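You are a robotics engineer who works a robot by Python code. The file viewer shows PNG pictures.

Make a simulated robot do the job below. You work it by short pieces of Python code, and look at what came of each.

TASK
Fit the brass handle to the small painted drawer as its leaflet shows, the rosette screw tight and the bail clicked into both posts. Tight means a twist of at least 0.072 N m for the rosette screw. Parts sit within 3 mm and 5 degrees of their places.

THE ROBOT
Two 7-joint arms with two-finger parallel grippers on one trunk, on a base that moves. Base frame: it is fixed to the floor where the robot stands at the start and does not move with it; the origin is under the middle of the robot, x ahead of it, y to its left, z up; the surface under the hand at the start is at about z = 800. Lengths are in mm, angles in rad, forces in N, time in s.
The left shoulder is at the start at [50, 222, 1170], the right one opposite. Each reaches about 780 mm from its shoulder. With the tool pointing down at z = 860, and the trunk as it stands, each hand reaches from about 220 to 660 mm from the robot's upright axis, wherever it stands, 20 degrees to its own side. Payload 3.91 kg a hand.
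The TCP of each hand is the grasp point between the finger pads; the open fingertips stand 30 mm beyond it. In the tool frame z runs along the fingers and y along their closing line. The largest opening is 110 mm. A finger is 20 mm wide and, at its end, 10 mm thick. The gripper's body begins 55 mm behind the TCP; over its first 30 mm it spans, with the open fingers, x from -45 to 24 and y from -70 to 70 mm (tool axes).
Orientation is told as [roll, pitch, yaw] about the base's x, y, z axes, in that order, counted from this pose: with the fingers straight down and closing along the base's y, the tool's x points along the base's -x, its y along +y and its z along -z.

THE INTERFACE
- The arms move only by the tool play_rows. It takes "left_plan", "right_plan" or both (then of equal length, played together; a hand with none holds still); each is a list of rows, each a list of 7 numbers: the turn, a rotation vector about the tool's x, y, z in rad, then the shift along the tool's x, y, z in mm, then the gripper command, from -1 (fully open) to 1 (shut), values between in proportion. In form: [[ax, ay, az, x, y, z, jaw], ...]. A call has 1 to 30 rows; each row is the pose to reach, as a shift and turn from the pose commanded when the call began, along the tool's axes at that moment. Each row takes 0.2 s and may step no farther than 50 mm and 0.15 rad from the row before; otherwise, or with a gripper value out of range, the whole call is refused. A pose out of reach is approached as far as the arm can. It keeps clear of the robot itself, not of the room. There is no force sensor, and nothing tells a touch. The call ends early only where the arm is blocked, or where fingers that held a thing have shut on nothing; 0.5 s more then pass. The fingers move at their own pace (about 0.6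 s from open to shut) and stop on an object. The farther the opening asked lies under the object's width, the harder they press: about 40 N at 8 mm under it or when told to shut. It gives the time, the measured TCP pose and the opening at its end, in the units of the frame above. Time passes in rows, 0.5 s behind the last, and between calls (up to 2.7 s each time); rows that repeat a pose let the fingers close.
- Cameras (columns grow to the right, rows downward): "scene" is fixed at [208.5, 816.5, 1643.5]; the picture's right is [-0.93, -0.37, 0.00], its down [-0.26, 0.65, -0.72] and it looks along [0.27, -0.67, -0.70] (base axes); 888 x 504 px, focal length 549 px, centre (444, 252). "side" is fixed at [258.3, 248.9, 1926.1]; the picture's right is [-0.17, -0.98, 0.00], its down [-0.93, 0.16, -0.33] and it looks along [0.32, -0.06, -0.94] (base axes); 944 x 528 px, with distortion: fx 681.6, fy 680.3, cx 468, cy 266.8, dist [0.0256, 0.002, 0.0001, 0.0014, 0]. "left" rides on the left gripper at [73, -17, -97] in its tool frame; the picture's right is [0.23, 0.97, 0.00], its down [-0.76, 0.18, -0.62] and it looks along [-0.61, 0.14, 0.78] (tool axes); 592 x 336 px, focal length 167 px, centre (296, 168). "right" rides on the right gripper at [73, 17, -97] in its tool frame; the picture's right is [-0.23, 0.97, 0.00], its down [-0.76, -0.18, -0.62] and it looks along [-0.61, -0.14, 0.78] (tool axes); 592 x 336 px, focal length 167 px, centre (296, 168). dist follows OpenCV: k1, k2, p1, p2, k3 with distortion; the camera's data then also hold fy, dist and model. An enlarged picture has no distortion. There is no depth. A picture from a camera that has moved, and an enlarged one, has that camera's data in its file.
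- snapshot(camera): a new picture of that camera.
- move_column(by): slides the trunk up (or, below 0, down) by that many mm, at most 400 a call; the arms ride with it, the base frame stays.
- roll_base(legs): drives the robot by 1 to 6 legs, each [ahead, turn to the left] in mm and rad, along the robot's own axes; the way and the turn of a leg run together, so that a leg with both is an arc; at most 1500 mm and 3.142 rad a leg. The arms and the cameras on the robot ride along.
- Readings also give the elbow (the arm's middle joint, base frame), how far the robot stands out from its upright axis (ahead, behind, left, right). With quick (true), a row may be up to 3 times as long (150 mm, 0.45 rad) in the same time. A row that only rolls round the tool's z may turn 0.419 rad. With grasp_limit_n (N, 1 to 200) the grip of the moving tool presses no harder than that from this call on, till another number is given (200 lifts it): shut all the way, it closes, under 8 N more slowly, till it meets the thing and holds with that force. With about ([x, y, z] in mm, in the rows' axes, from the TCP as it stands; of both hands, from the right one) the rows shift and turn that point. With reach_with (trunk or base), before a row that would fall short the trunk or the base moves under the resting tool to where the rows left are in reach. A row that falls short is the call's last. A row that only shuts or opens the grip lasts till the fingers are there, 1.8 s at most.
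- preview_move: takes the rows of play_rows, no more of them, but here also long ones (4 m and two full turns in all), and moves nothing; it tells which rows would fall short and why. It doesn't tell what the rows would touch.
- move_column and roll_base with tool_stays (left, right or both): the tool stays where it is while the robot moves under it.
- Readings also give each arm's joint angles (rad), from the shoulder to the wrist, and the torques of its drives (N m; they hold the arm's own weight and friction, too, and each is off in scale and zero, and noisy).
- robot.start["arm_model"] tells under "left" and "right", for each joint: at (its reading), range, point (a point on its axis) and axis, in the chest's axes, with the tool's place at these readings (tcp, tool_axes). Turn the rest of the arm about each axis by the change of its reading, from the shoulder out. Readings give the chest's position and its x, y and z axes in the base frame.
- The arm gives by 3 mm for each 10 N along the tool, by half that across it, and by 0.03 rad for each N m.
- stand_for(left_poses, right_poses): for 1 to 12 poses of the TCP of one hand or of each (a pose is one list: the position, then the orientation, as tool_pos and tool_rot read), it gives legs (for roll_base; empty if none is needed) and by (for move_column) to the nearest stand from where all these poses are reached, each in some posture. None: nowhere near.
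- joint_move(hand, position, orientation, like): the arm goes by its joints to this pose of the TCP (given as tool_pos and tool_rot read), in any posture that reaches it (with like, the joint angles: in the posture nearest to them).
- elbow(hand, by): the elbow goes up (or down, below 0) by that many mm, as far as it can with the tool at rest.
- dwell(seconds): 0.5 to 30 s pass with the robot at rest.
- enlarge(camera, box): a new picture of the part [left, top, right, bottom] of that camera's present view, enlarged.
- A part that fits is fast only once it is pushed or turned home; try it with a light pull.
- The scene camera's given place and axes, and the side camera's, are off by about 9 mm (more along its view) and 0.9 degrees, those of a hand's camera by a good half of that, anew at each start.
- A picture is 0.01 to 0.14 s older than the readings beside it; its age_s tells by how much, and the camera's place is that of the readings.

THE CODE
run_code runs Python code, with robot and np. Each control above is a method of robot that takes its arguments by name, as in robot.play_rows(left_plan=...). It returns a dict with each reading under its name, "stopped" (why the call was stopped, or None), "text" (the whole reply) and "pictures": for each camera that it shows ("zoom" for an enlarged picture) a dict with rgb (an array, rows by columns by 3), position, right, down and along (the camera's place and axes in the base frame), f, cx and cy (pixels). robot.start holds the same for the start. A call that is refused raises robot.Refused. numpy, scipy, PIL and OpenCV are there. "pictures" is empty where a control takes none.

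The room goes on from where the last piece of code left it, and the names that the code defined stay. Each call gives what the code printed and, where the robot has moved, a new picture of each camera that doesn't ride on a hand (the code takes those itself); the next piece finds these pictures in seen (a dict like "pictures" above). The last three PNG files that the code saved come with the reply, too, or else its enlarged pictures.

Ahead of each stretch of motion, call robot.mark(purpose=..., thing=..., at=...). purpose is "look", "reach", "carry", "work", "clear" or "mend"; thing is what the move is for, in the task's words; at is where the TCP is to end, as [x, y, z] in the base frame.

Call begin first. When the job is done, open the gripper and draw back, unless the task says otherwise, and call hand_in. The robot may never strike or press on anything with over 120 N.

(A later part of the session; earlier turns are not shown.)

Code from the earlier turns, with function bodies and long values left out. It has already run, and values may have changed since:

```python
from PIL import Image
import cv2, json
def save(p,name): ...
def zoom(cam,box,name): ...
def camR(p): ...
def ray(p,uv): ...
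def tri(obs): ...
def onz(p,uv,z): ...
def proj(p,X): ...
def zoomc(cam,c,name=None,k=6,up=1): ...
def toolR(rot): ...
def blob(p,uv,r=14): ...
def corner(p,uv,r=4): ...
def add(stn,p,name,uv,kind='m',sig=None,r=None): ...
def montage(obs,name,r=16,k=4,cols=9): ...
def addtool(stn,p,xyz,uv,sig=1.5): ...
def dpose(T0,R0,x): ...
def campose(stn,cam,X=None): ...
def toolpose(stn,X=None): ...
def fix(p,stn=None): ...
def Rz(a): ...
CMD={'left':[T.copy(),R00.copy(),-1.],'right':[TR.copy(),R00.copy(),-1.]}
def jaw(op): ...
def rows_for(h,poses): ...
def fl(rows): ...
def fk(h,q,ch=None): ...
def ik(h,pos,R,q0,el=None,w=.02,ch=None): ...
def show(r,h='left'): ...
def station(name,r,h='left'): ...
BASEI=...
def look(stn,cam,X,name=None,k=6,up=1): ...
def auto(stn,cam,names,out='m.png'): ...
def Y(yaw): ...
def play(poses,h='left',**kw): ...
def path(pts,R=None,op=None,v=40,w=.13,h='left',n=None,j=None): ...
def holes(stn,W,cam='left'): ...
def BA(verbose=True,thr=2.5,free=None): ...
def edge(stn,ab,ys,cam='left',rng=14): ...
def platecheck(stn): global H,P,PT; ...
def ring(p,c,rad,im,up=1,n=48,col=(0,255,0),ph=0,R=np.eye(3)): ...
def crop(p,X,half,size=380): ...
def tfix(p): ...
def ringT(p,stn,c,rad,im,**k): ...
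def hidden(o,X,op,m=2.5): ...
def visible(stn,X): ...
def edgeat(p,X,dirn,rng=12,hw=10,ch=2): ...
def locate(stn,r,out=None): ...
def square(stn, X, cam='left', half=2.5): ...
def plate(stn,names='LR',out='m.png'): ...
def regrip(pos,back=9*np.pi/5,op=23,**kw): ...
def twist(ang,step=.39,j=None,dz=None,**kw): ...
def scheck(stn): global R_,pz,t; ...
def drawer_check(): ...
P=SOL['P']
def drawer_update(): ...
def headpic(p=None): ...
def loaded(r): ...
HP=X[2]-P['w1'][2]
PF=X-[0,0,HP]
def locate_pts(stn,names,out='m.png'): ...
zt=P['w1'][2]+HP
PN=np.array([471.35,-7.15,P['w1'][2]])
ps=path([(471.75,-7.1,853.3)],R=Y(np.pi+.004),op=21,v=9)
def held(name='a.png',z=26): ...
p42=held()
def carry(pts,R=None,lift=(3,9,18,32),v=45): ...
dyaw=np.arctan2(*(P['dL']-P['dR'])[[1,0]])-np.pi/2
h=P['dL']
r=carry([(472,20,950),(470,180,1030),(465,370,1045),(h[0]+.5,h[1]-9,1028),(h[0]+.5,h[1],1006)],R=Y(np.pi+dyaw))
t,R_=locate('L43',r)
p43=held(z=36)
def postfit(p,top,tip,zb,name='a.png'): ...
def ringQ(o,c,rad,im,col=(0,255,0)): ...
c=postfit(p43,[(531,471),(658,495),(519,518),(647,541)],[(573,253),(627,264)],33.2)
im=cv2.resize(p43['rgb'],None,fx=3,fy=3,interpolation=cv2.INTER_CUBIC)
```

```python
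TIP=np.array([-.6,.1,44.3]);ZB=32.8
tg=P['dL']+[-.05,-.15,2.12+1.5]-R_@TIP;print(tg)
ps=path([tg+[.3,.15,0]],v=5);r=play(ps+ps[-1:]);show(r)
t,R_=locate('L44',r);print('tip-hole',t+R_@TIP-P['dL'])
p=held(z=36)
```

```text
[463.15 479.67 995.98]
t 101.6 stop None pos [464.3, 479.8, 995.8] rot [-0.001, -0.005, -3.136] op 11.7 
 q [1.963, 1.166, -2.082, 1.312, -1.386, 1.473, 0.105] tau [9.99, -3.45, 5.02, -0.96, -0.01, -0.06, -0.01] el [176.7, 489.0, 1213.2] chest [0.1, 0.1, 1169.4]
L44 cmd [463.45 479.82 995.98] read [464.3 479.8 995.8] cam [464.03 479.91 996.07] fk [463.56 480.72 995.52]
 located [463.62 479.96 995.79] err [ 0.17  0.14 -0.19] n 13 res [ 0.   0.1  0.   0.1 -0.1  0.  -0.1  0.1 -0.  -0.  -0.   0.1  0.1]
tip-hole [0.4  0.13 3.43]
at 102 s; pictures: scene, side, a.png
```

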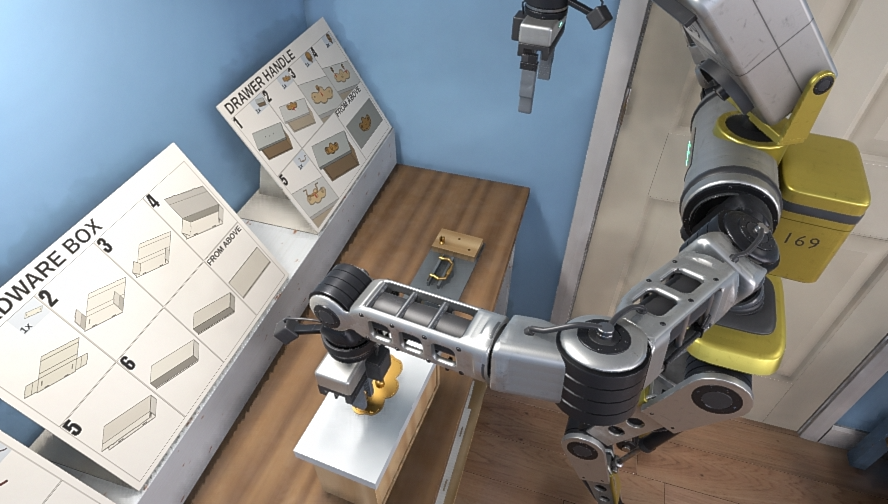

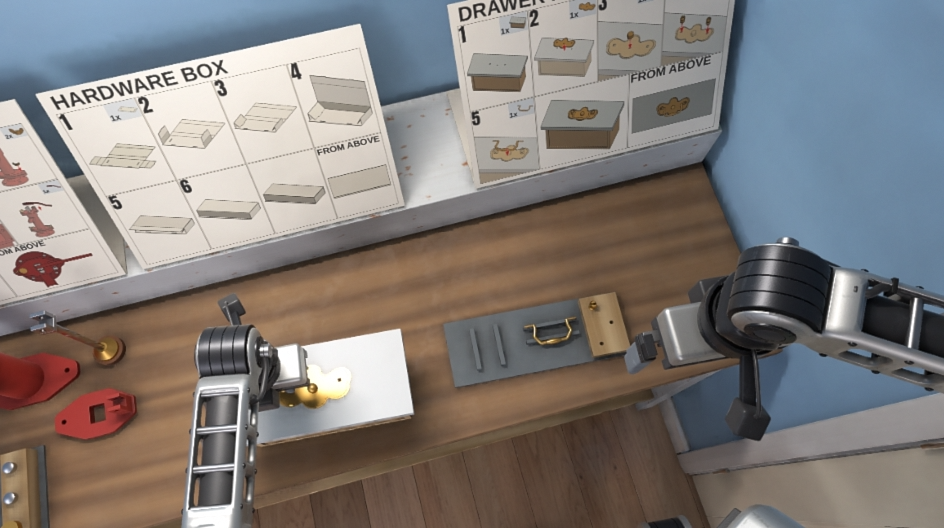

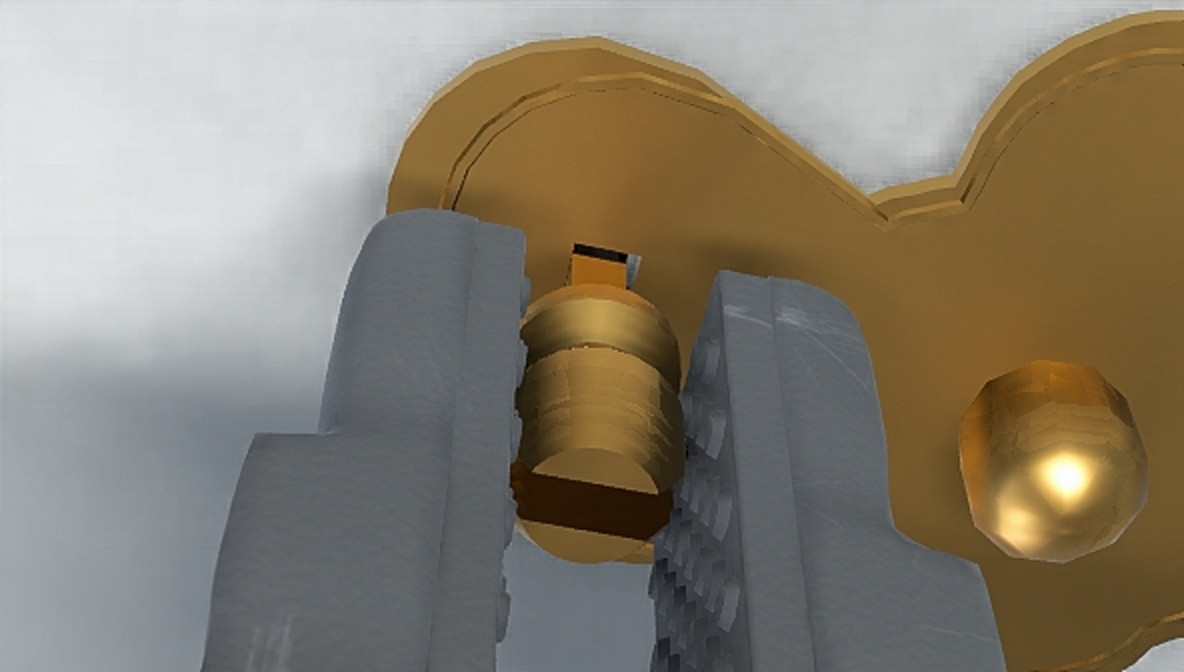

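```python
c,Rc,j=CMD['left'];c=c+[-.45,-.35,0]
r=play([(c+[0,0,-d],Rc,j) for d in(.2,.6,1.5,2.7,4,5)]);show(r)
t,R_=locate('L45',r);print('tip-hole',t+R_@TIP-P['dL'])
p=held(z=36)
```

```text
t 103.0 stop None pos [463.3, 479.5, 991.6] rot [-0.001, -0.003, -3.136] op 11.7 
 q [1.955, 1.168, -2.084, 1.318, -1.389, 1.463, 0.108] tau [8.78, -3.27, 4.68, -0.79, -0.03, -0.14, -0.01] el [177.7, 489.0, 1211.5] chest [-0.1, 0.0, 1169.5]
L45 cmd [463.   479.47 990.98] read [463.3 479.5 991.6] cam [463.23 477.91 992.21] fk [462.72 480.08 991.21]
 located [463.18 479.01 991.96] err [ 0.18 -0.46  0.99] n 13 res [-0.1  0.1 -0.1  0.  -0.   0.  -0.   0.1  0.1  0.   0.1 -0.  -0.1]
tip-hole [-0.01 -0.8  -0.39]
at 103 s; pictures: scene, side, a.png
```

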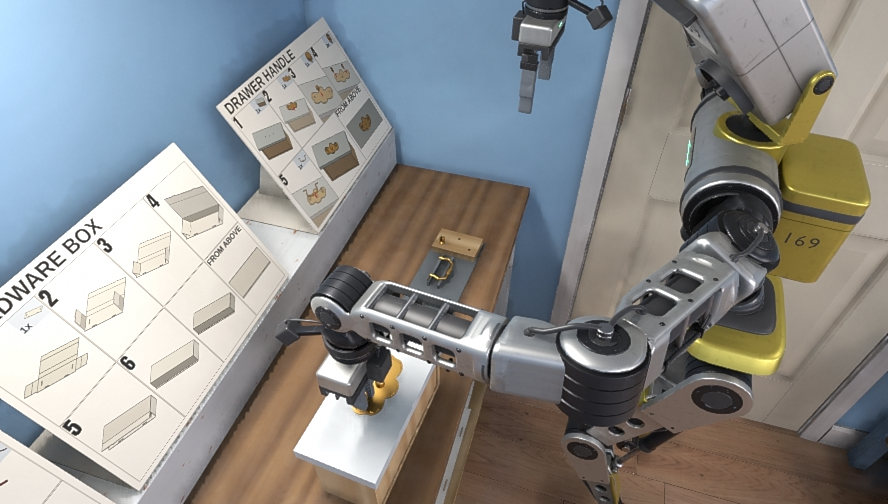

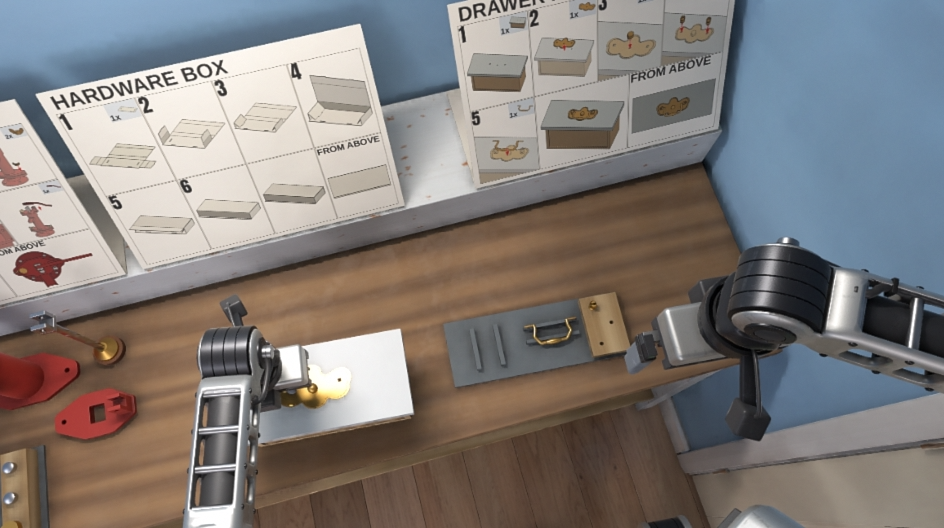

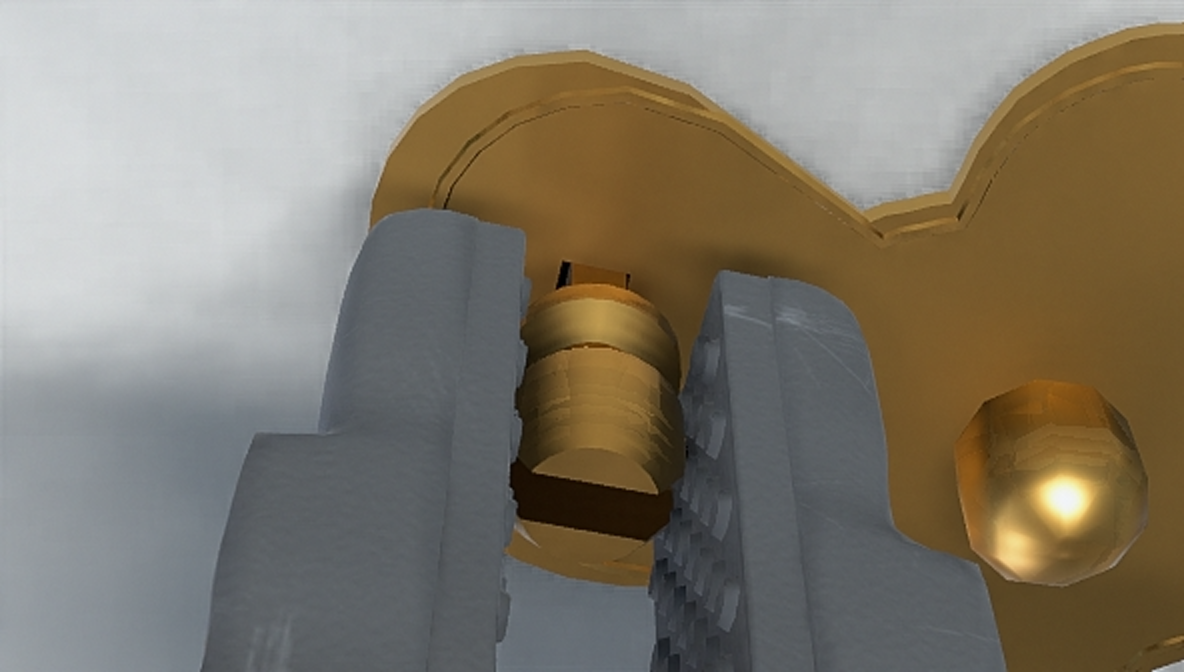

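```python
c,Rc,j=CMD['left']
r=play([(c+d,Rc,j) for d in([0,.4,.7],[0,.75,.7],[0,.75,.2],[0,.6,-.5],[0,.5,-1.2])]);show(r)
t,R_=locate('L46',r);print('tip-hole',t+R_@TIP-P['dL'])
p=held(z=36)
```

```text
t 104.3 stop None pos [463.5, 479.8, 990.1] rot [-0.001, -0.005, -3.136] op 11.7 
 q [1.951, 1.168, -2.084, 1.316, -1.389, 1.459, 0.105] tau [10.2, -2.68, 4.74, -0.65, -0.13, -0.1, 0.02] el [175.7, 488.1, 1211.1] chest [0.0, 0.2, 1169.4]
L46 cmd [463.   479.97 989.78] read [463.5 479.8 990.1] cam [463.19 479.84 990.2 ] fk [462.96 480.81 989.57]
 located [463.22 479.81 990.16] err [ 0.22 -0.16  0.39] n 13 res [ 0.   0.1 -0.1  0.  -0.1 -0.1 -0.1  0.1  0.1 -0.2 -0.   0.1  0.2]
tip-hole [ 0.01 -0.01 -2.19]
at 104 s; pictures: scene, side, a.png
```

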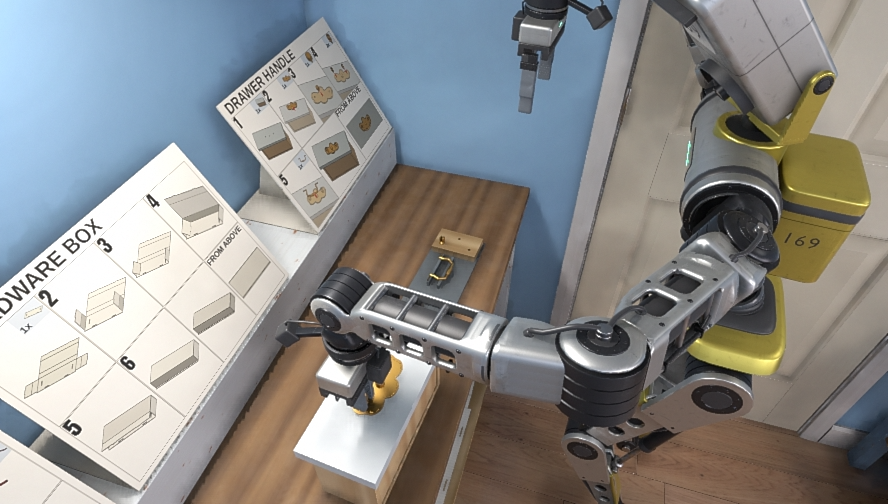

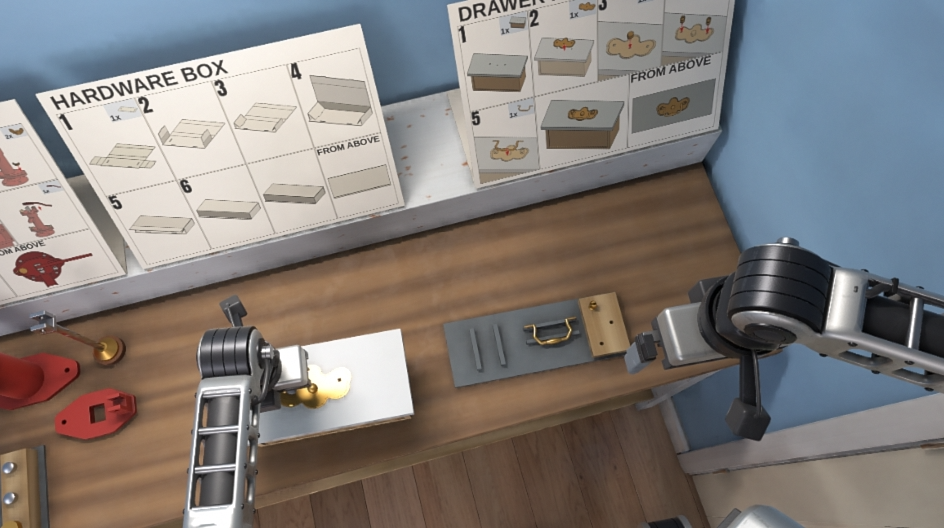

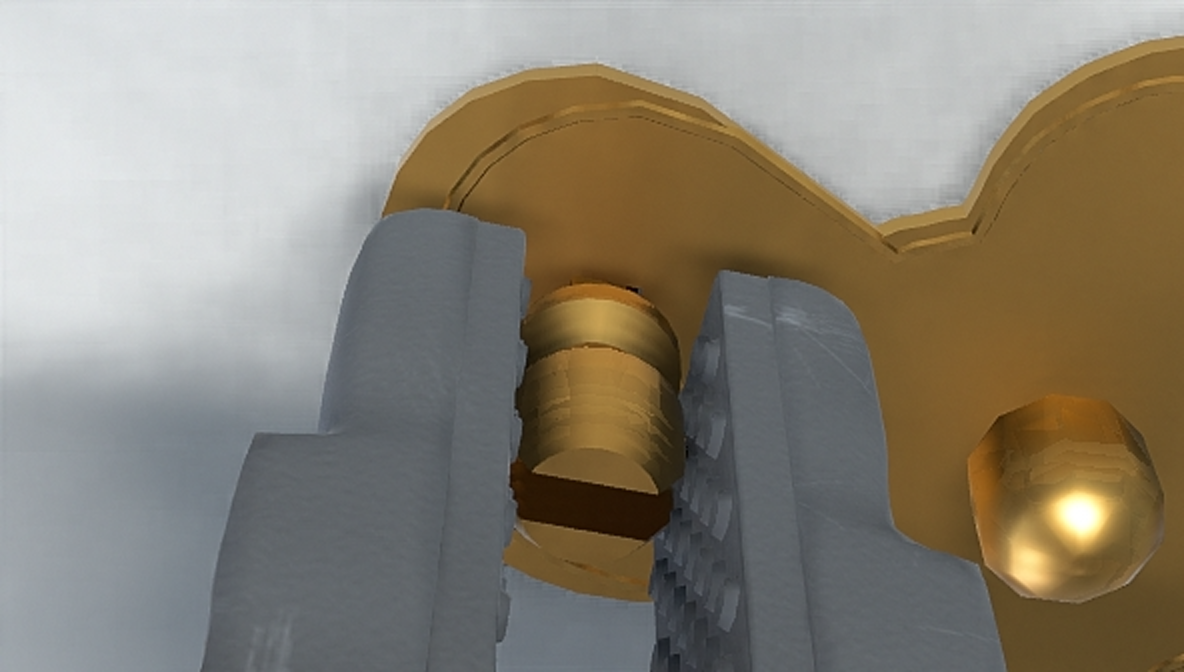

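```python
c,Rc,j=CMD['left']
robot.mark(purpose='work',thing='the first post',at=[float(c[0]),float(c[1]),983.])
r=play([(np.r_[c[0]+.1,c[1]-.1,z],Rc,j) for z in(988,986,984,982,980.3,979)]);show(r)
t,R_=locate('L47',r);print('tip-hole',t+R_@TIP-P['dL'],'gap',t[2]-ZB-P['qC'][2])
p=held(z=36)
```

```text
t 105.6 stop None pos [463.4, 480.1, 982.3] rot [-0.001, -0.003, -3.136] op 11.7 
 q [1.932, 1.168, -2.084, 1.316, -1.391, 1.44, 0.106] tau [7.2, -3.08, 3.87, -0.41, -0.05, -0.51, 0.04] el [177.9, 487.5, 1206.0] chest [-0.4, -0.2, 1169.5]
L47 cmd [463.1  479.87 979.  ] read [463.4 480.1 982.3] cam [462.99 481.01 984.03] fk [462.7  480.42 981.8 ]
 located [462.95 479.59 982.6 ] err [-0.15 -0.28  3.6 ] n 8 res [-0.1 -0.   0.1  0.1  0.  -0.   0.1 -0.1]
tip-hole [-0.23 -0.2  -9.76] gap -0.37845329221477186
at 106 s; pictures: scene, side, a.png
```

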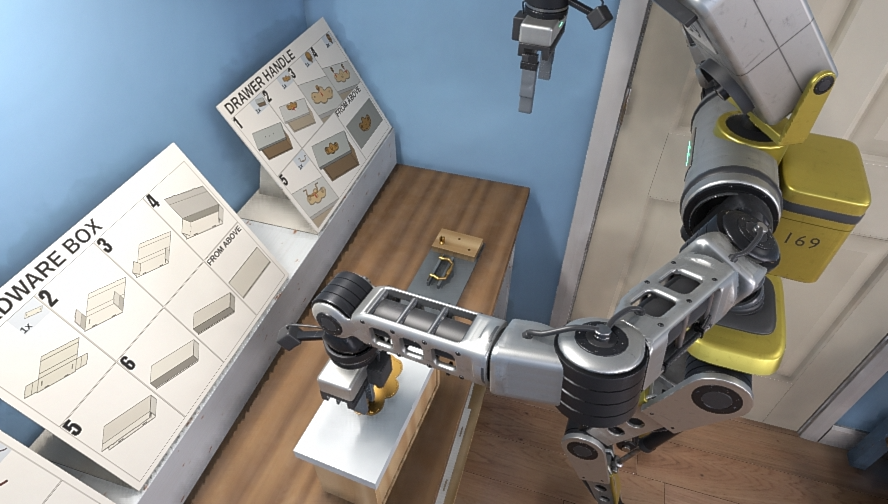

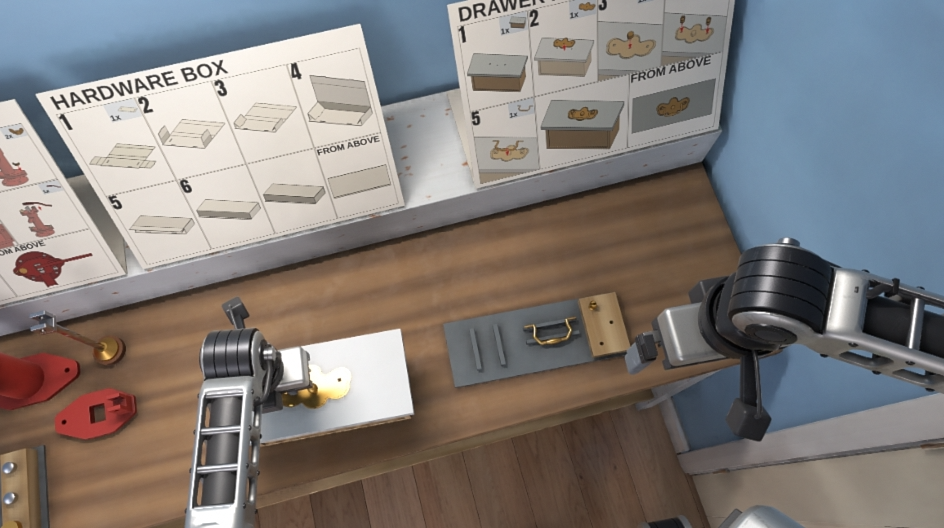

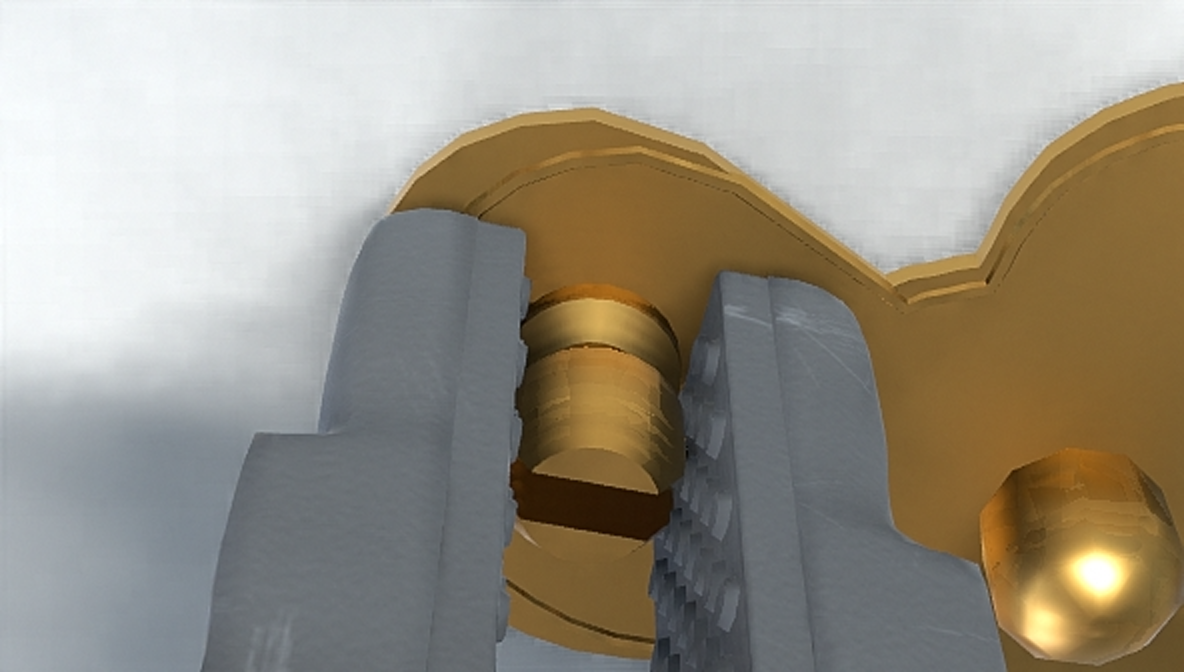

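```python
c,Rc,j=CMD['left']
r=play([(np.r_[c[:2],z],Rc,j) for z in(977.5,976)]);show(r)
t,R_=locate('L48',r);print('gap',t[2]-ZB-P['qC'][2]);p=held('b.png',z=36)
r=play([(np.r_[c[:2],z],Rc,j) for z in(979.5,982.3,t[2]+1.3)]);show(r)
t,R_=locate('L49',r);print('gap',t[2]-ZB-P['qC'][2]);p=held(z=36);drawer_check()
```

```text
t 106.2 stop None pos [463.4, 480.0, 982.3] rot [-0.003, -0.001, -3.135] op 11.7 
 q [1.93, 1.168, -2.082, 1.316, -1.393, 1.436, 0.108] tau [5.19, -3.86, 2.7, 0.89, 0.5, -0.71, 0.09] el [177.9, 487.5, 1206.0] chest [-1.1, -0.3, 1170.1]
L48 cmd [463.1  479.87 976.  ] read [463.4 480.  982.3] cam [462.96 480.92 984.06] fk [462.84 480.37 982.14]
 located [463.01 479.53 982.6 ] err [-0.09 -0.34  6.6 ] n 8 res [-0.  -0.  -0.   0.1  0.1  0.1  0.  -0.2]
gap -0.3795744612461931
t 107.0 stop None pos [463.6, 480.1, 982.3] rot [-0.002, -0.007, -3.135] op 11.7 
 q [1.932, 1.166, -2.08, 1.316, -1.393, 1.445, 0.108] tau [12.15, -3.95, 6.59, -1.02, -0.04, -0.27, 0.08] el [179.6, 486.2, 1207.3] chest [-0.2, -0.2, 1168.2]
L49 cmd [463.1  479.87 983.9 ] read [463.6 480.1 982.3] cam [462.36 479.13 983.88] fk [463.31 479.75 981.83]
 located [463.15 479.57 982.59] err [ 0.05 -0.29 -1.31] n 8 res [ 0.3  0.  -0.1 -0.2  0.   0.  -0.1  0. ]
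gap -0.38598606516052314
  side c2 [ 0.07 -0.02]  side c3 [-0.03 -0.08]  scene c1 [0.16 0.05]  scene c4 [ 0.07 -0.03]
at 107 s; pictures: scene, side, b.png, a.png
```

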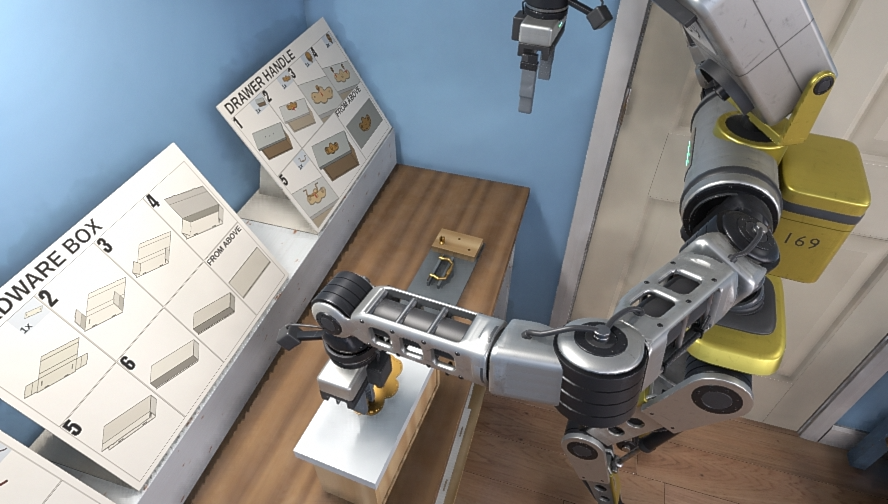

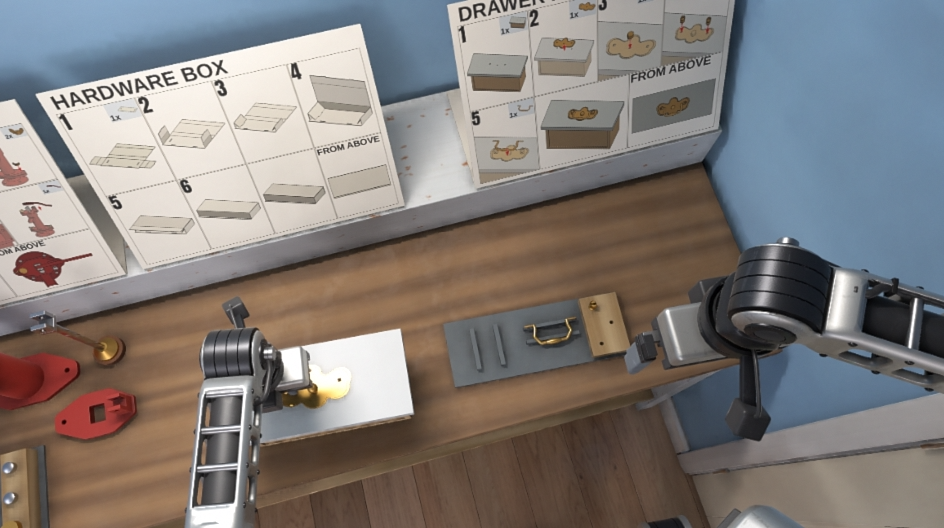

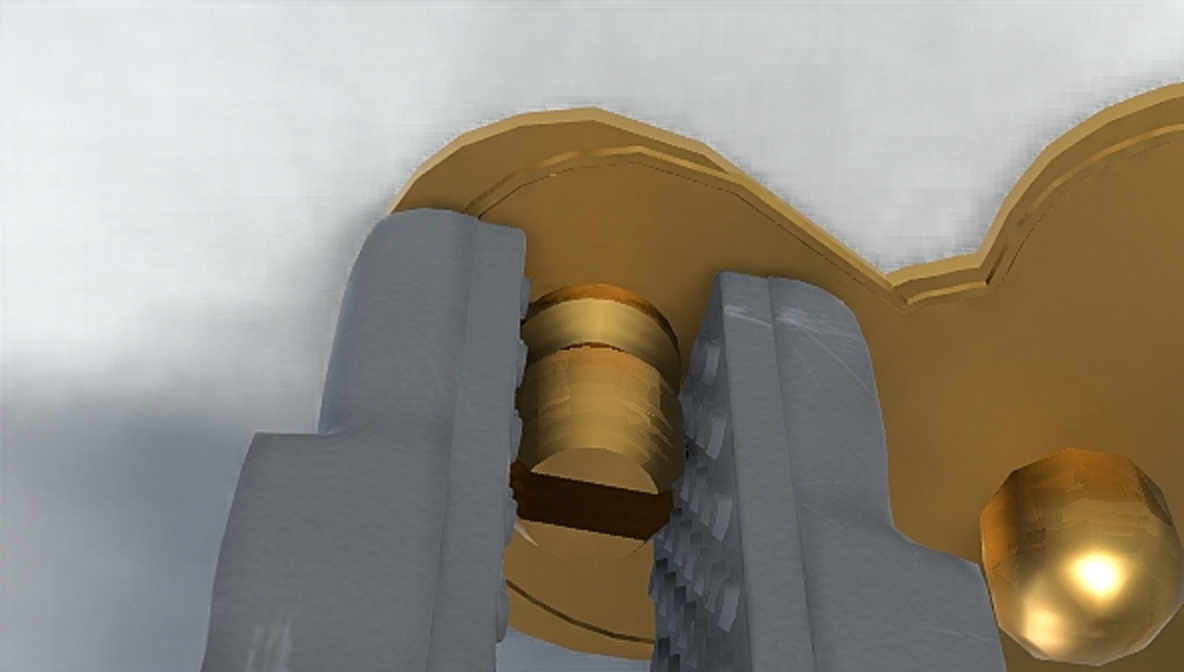

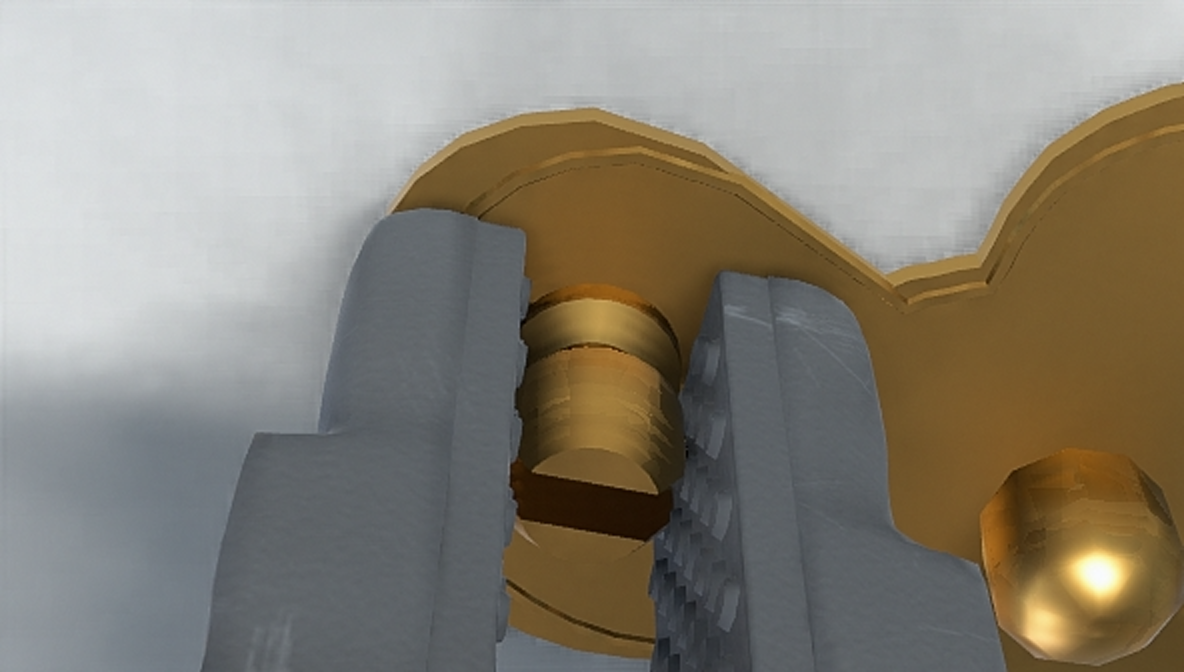

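```python
def leave(pts,thing,nxt,at,R=None,op=30,z0=982.6,op2=None):
    c,Rc,j=CMD['left'];c=np.r_[c[:2],z0]
    up=[(c+[0,0,h],Rc,jaw(op)) for h in(0,4,14,30)];keep=CMD['left'];CMD['left']=list(up[-1])
    ps=path(pts,R=R,op=op2 or op,v=45,w=.145);CMD['left']=keep
    pv=robot.preview_move(left_plan=fl(rows_for('left',up+ps)))['text'];print(len(ps),pv);assert 'every row' in pv
    robot.mark(purpose='clear',thing=thing,at=[float(v) for v in up[-1][0]])
    play([(c,Rc,j)]+up[:1])
    robot.mark(purpose='reach',thing=nxt,at=[float(v) for v in at])
    return play(up[1:]+ps)
r=leave([(466,440,1040),(482,300,1040),(505,170,1005),(530,30,935),(PF[0],PF[1]+3,897),(PF[0],PF[1]-.3,877)],'the first post','the second post',(PF[0],PF[1],853.5),R=Y(np.pi+.008));show(r)
station('L50',r);P['hN']=PN.copy()
t,R_=locate_pts('L50',['w1','w4','hS','hN'])
pz=look('L50','left',PF+[0,0,9],'a.png',up=2)
zs=look(None,'scene',P['dC']+[0,15,8],'b.png',k=10)
```

```text
16 every row is in reach
t 112.0 stop None pos [535.2, -8.4, 877.0] rot [0.001, 0.0, -3.137] op 29.2 
 q [1.553, -0.038, -1.993, 0.887, -1.311, 1.236, 0.888] tau [14.59, 0.16, 3.34, -1.23, -0.14, -0.09, -0.02] el [342.5, 191.3, 1155.2] chest [-0.2, -0.4, 1168.7]
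L50 cmd [535.41  -6.73 877.  ] read [535.2  -8.4 877. ] cam [535.17  -7.87 878.48] fk [535.14  -7.08 875.56]
 hidden hS
 located [535.33  -7.17 877.01] err [-0.08 -0.45  0.01] res [ 0.2 -0.7 -0.7 -0.   0.6  1.2]
at 112 s; pictures: scene, side, m.png, a.png, b.png
```

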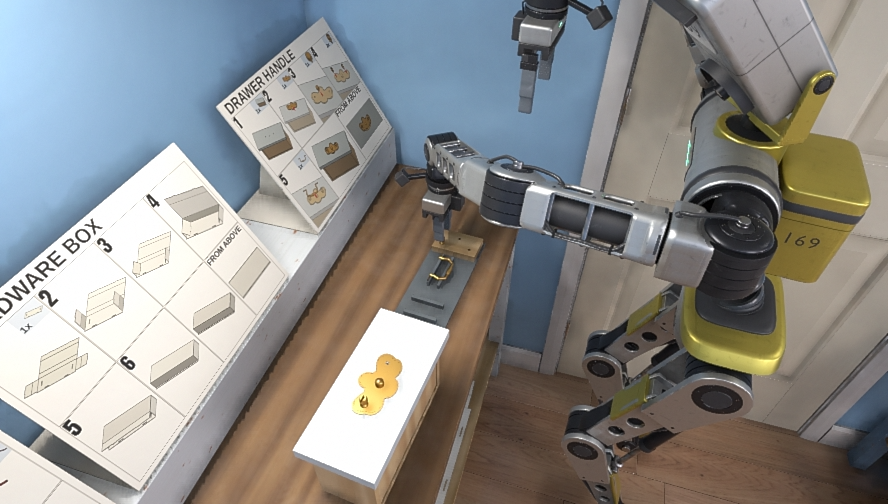

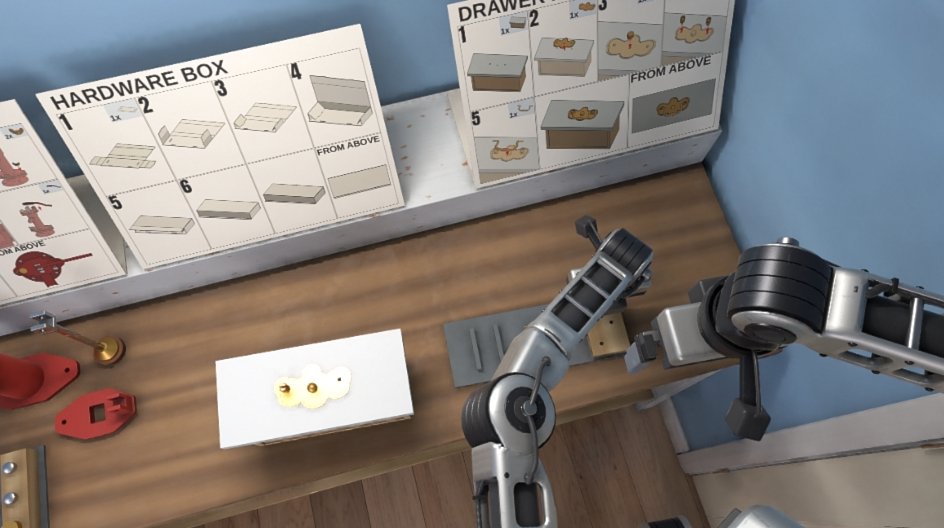

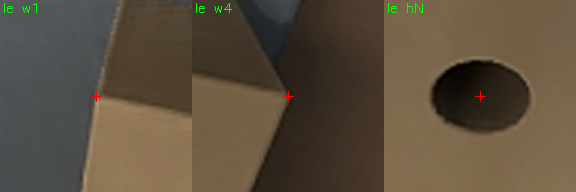

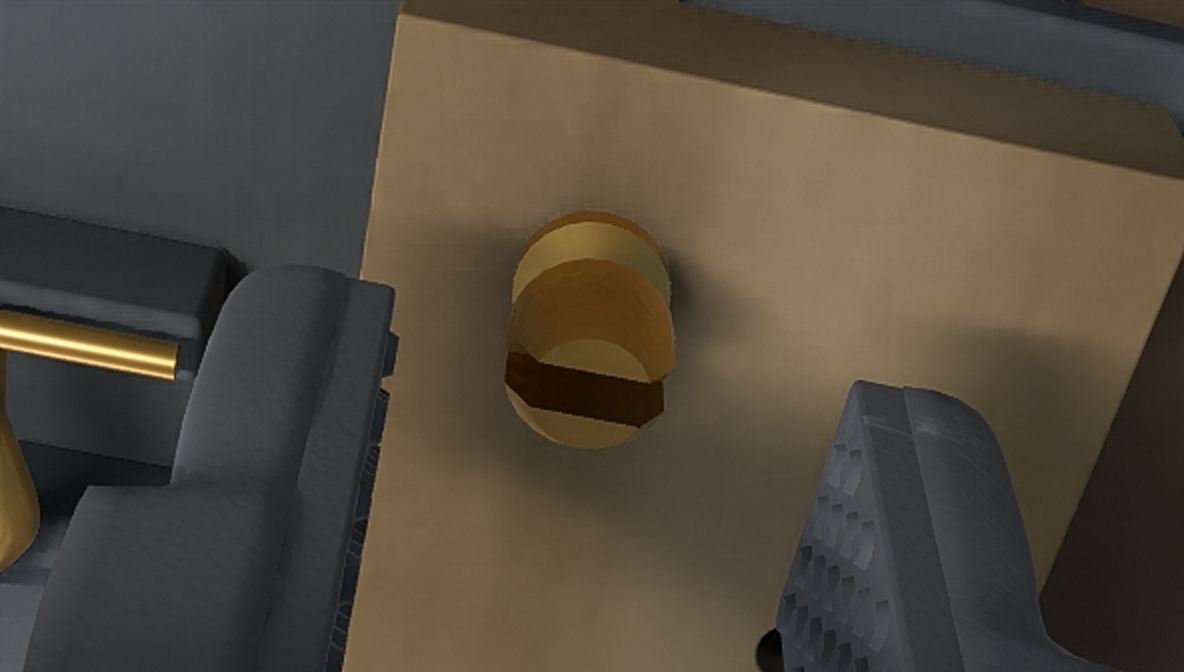

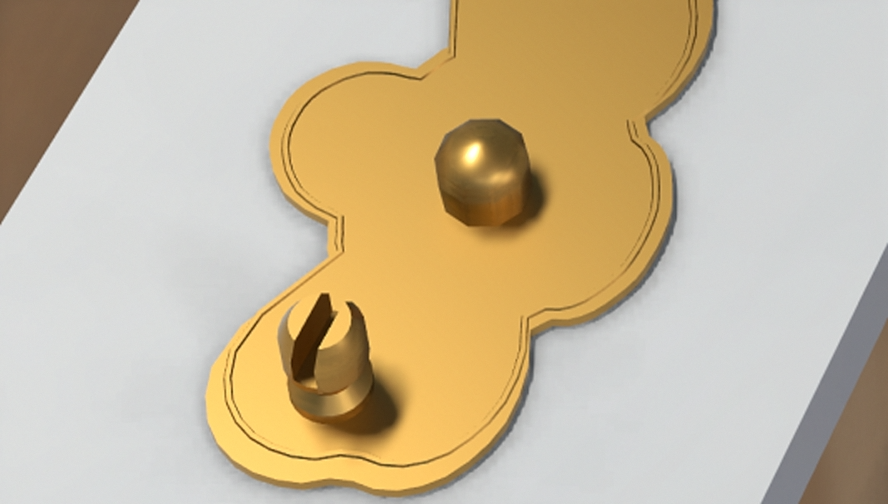

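```python
bail50=look('L50','left',(503,66,820),'c.png',k=3.5,up=2)
a=np.array([onz(fix(pz),np.array(uv)/2,zt) for uv in[(538,359),(649,383),(528,405),(639,428)]]);print(a.mean(0),np.arctan2(*(a[0]-a[1])[[1,0]]),np.arctan2(*(a[2]-a[3])[[1,0]]))
PF=a.mean(0)-[0,0,HP]
ps=path([(PF[0],PF[1]-.2,853.5)],R=Y(np.pi+.005),op=21,v=9)
r=play(ps+[(ps[-1][0],ps[-1][1],1.)],grasp_limit_n=30);show(r)
station('L51',r);t,R_=locate_pts('L51',['w1','w4','hN'],out=None);print('post base in tool',R_.T@(PF-t))
p51=held(z=36)
```

```text
[535.56  -6.33 838.63] 1.5554117581953155 1.5610768239433814
t 114.1 stop None pos [535.3, -6.5, 854.4] rot [0.001, 0.0, -3.137] op 11.7 
 q [1.506, -0.056, -2.005, 0.843, -1.325, 1.208, 0.871] tau [14.43, -0.32, 3.66, -1.26, 0.03, 0.08, -0.01] el [344.7, 188.7, 1143.9] chest [-0.2, -0.4, 1168.6]
L51 cmd [535.56  -6.53 853.5 ] read [535.3  -6.5 854.4] cam [535.47  -6.16 854.88] fk [535.16  -7.31 853.66]
 hidden hN
 located [535.13  -6.69 854.49] err [-0.43 -0.16  0.99] res [-0.  -0.1  0.   0.2]
post base in tool [ 0.4  -0.35 33.6 ]
at 114 s; pictures: scene, side, c.png, a.png
```

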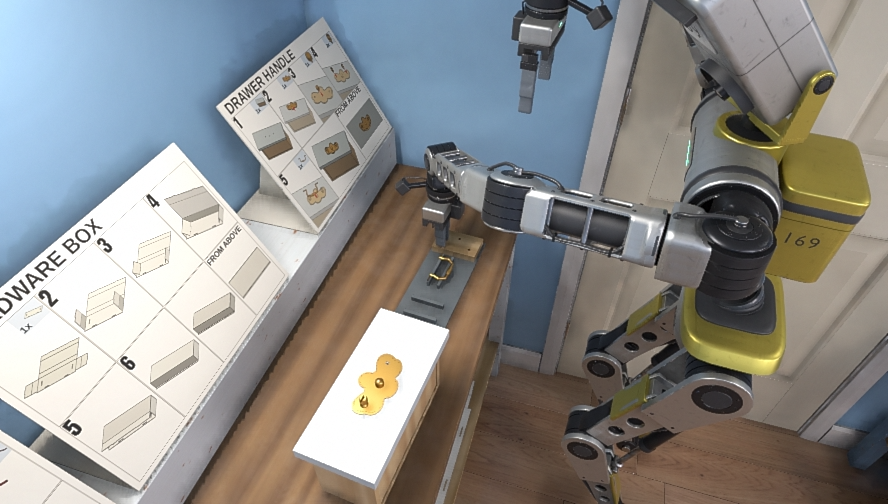

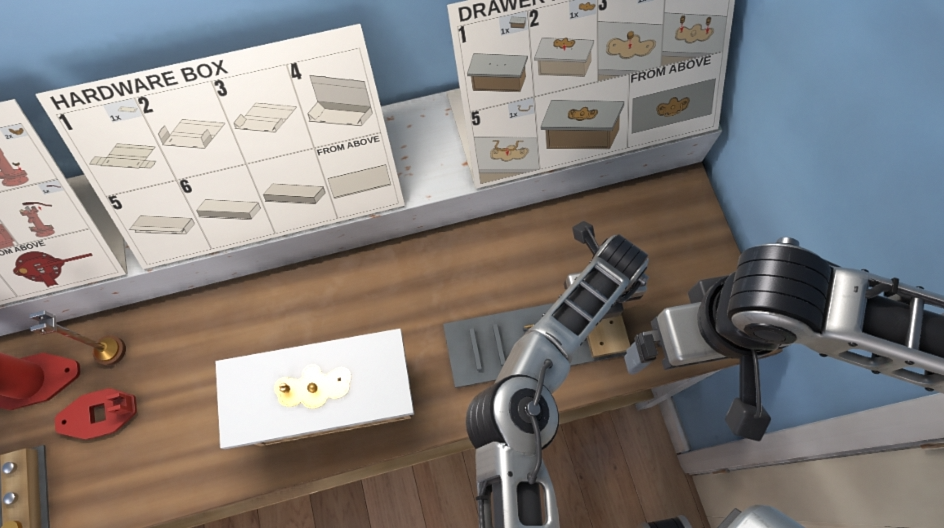

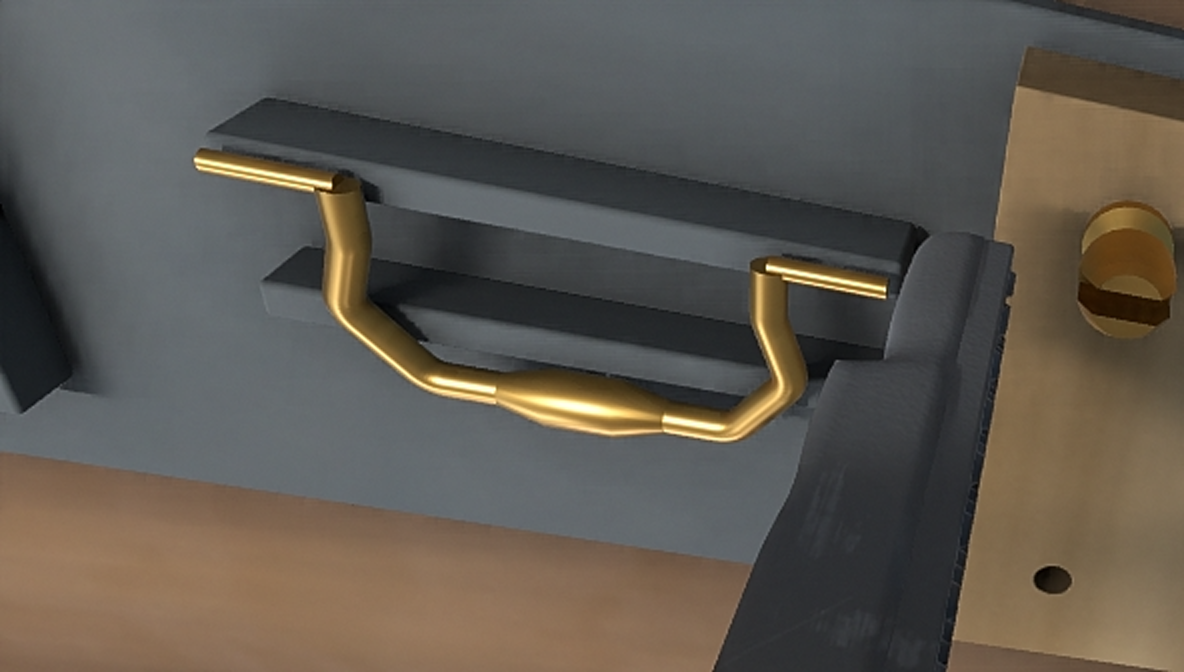

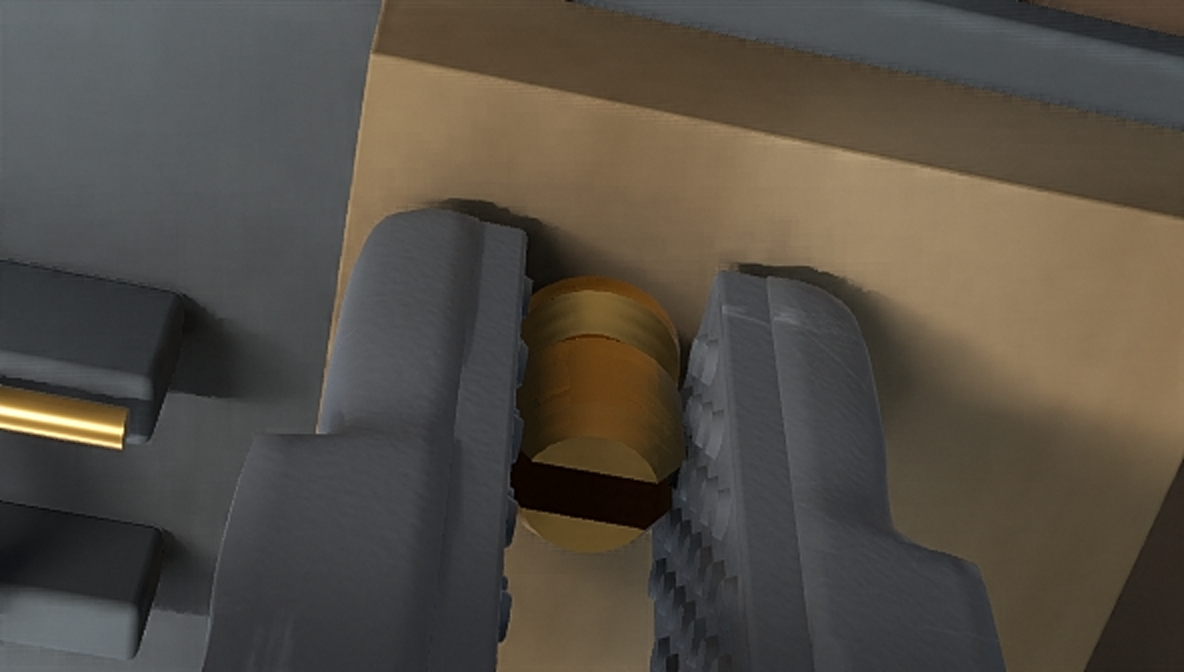

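```python
drawer_update();h=P['dR']
robot.mark(purpose='carry',thing='the second post',at=[float(h[0]),float(h[1]),983.])
r=carry([(528,25,950),(500,170,1025),(470,320,1042),(h[0]+.5,h[1]-8,1022),(h[0]+.2,h[1],1000)],R=Y(np.pi+dyaw));show(r)
t,R_=locate('L52',r);plate('L52','R',out=None)
p52=held(z=36)
```

```text
drawer moved [0.31 0.57] deg -0.21 res 0.09
19 every row is in reach
t 118.3 stop None pos [463.0, 404.6, 1000.0] rot [-0.001, -0.001, -3.138] op 11.7 
 q [1.998, 1.117, -2.094, 1.52, -1.381, 1.447, 0.346] tau [10.74, -2.45, 5.58, -0.62, -0.12, -0.04, 0.07] el [187.0, 478.9, 1221.9] chest [-0.2, -0.5, 1168.2]
L52 cmd [ 463.35  404.18 1000.  ] read [ 463.   404.6 1000. ] cam [462.91 403.44 999.49] fk [463.34 403.95 998.05]
 located [463.28 404.28 999.05] err [-0.07  0.1  -0.95] n 12 res [ 0.3  0.1 -0.2 -0.3 -0.1  0.  -0.2  0.3 -0.1  0.   0.   0. ]
 plate hole R [ 2.15 -0.55] (maybe hidden)
at 118 s; pictures: scene, side, a.png
```

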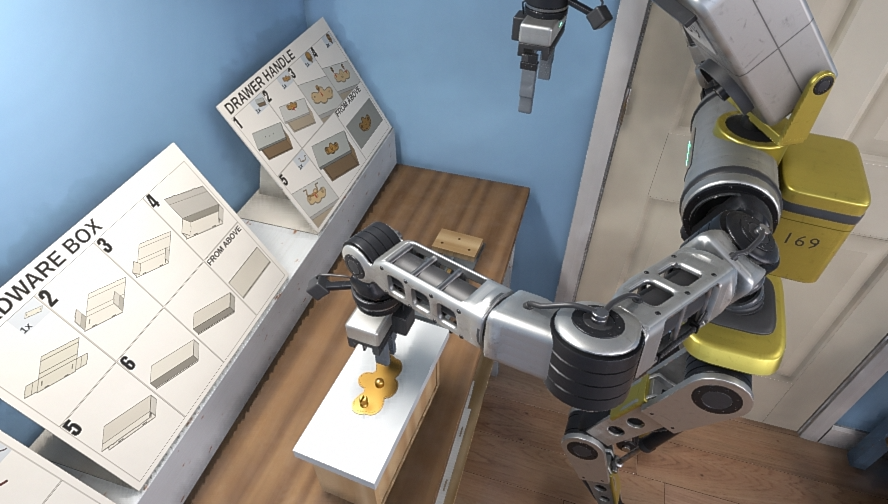

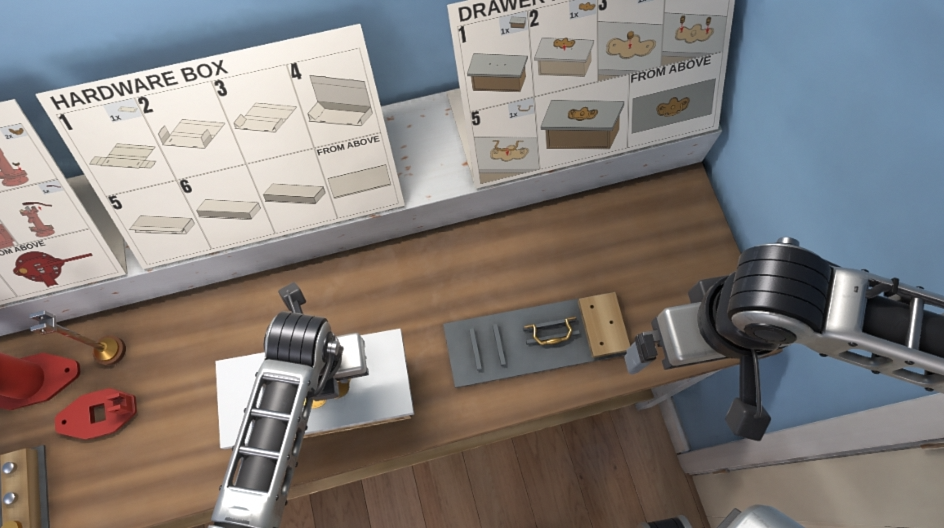

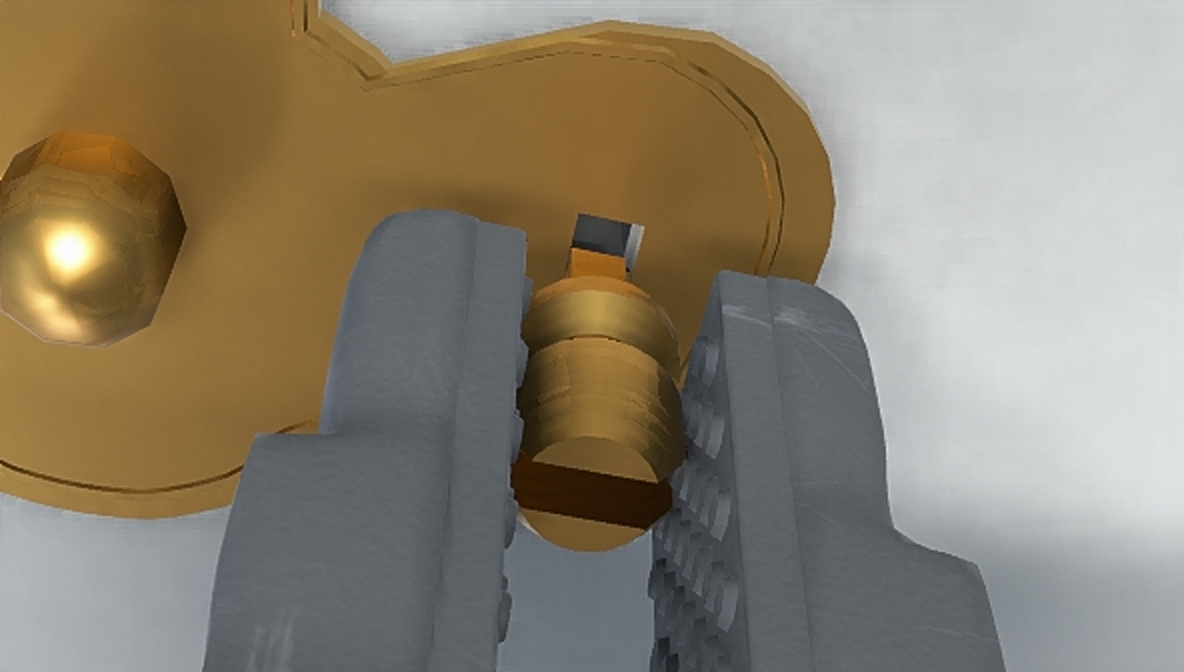

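```python
postfit(p52,[(531,459),(658,483),(520,506),(647,529)],[(573,248),(627,258)],32.7)
postfit(p43,[(531,471),(658,495),(519,518),(647,541)],[(573,253),(627,264)],32.42)
TIP=np.array([-.15,.05,44.2]);ZB=32.7
tg=P['dR']+[0,-.15,2.12+.8]-R_@TIP;print(tg)
ps=path([tg+[0,0,.5]],v=2.5);r=play(ps);show(r)
t,R_=locate('L53',r);print('tip-hole',t+R_@TIP-P['dR'])
p=held(z=36)
```

```text
top centre [ 0.43 -0.14 14.97] turn 0.0033825919971485438
11 tip centre [ 0.17 -0.02 43.7 ] w 4.06
12 tip centre [-0.36  0.08 44.7 ] w 4.09
13 tip centre [-0.9   0.19 45.7 ] w 4.12
14 tip centre [-1.43  0.29 46.7 ] w 4.15
top centre [-0.29 -0.   14.69] turn 0.003595482242653586
11 tip centre [-0.13  0.04 43.42] w 4.08
12 tip centre [-0.67  0.15 44.42] w 4.11
13 tip centre [-1.21  0.25 45.42] w 4.14
14 tip centre [-1.75  0.36 46.42] w 4.17
[463.28 404.05 995.18]
t 119.0 stop None pos [463.1, 405.0, 994.9] rot [-0.001, -0.001, -3.138] op 11.7 
 q [1.99, 1.117, -2.096, 1.518, -1.384, 1.438, 0.347] tau [10.06, -2.62, 5.16, -0.54, -0.08, -0.1, -0.01] el [185.6, 481.8, 1222.8] chest [-0.2, -0.4, 1168.2]
L53 cmd [463.28 404.05 995.68] read [463.1 405.  994.9] cam [463.51 403.66 996.56] fk [463.63 404.86 994.26]
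 located [463.74 404.15 995.25] err [ 0.46  0.1  -0.43] n 12 res [ 0.1  0.1 -0.2 -0.2  0.2  0.1 -0.2 -0.   0.1 -0.  -0.  -0.1]
tip-hole [ 0.46 -0.09  2.99]
at 119 s; pictures: scene, side, a.png
```

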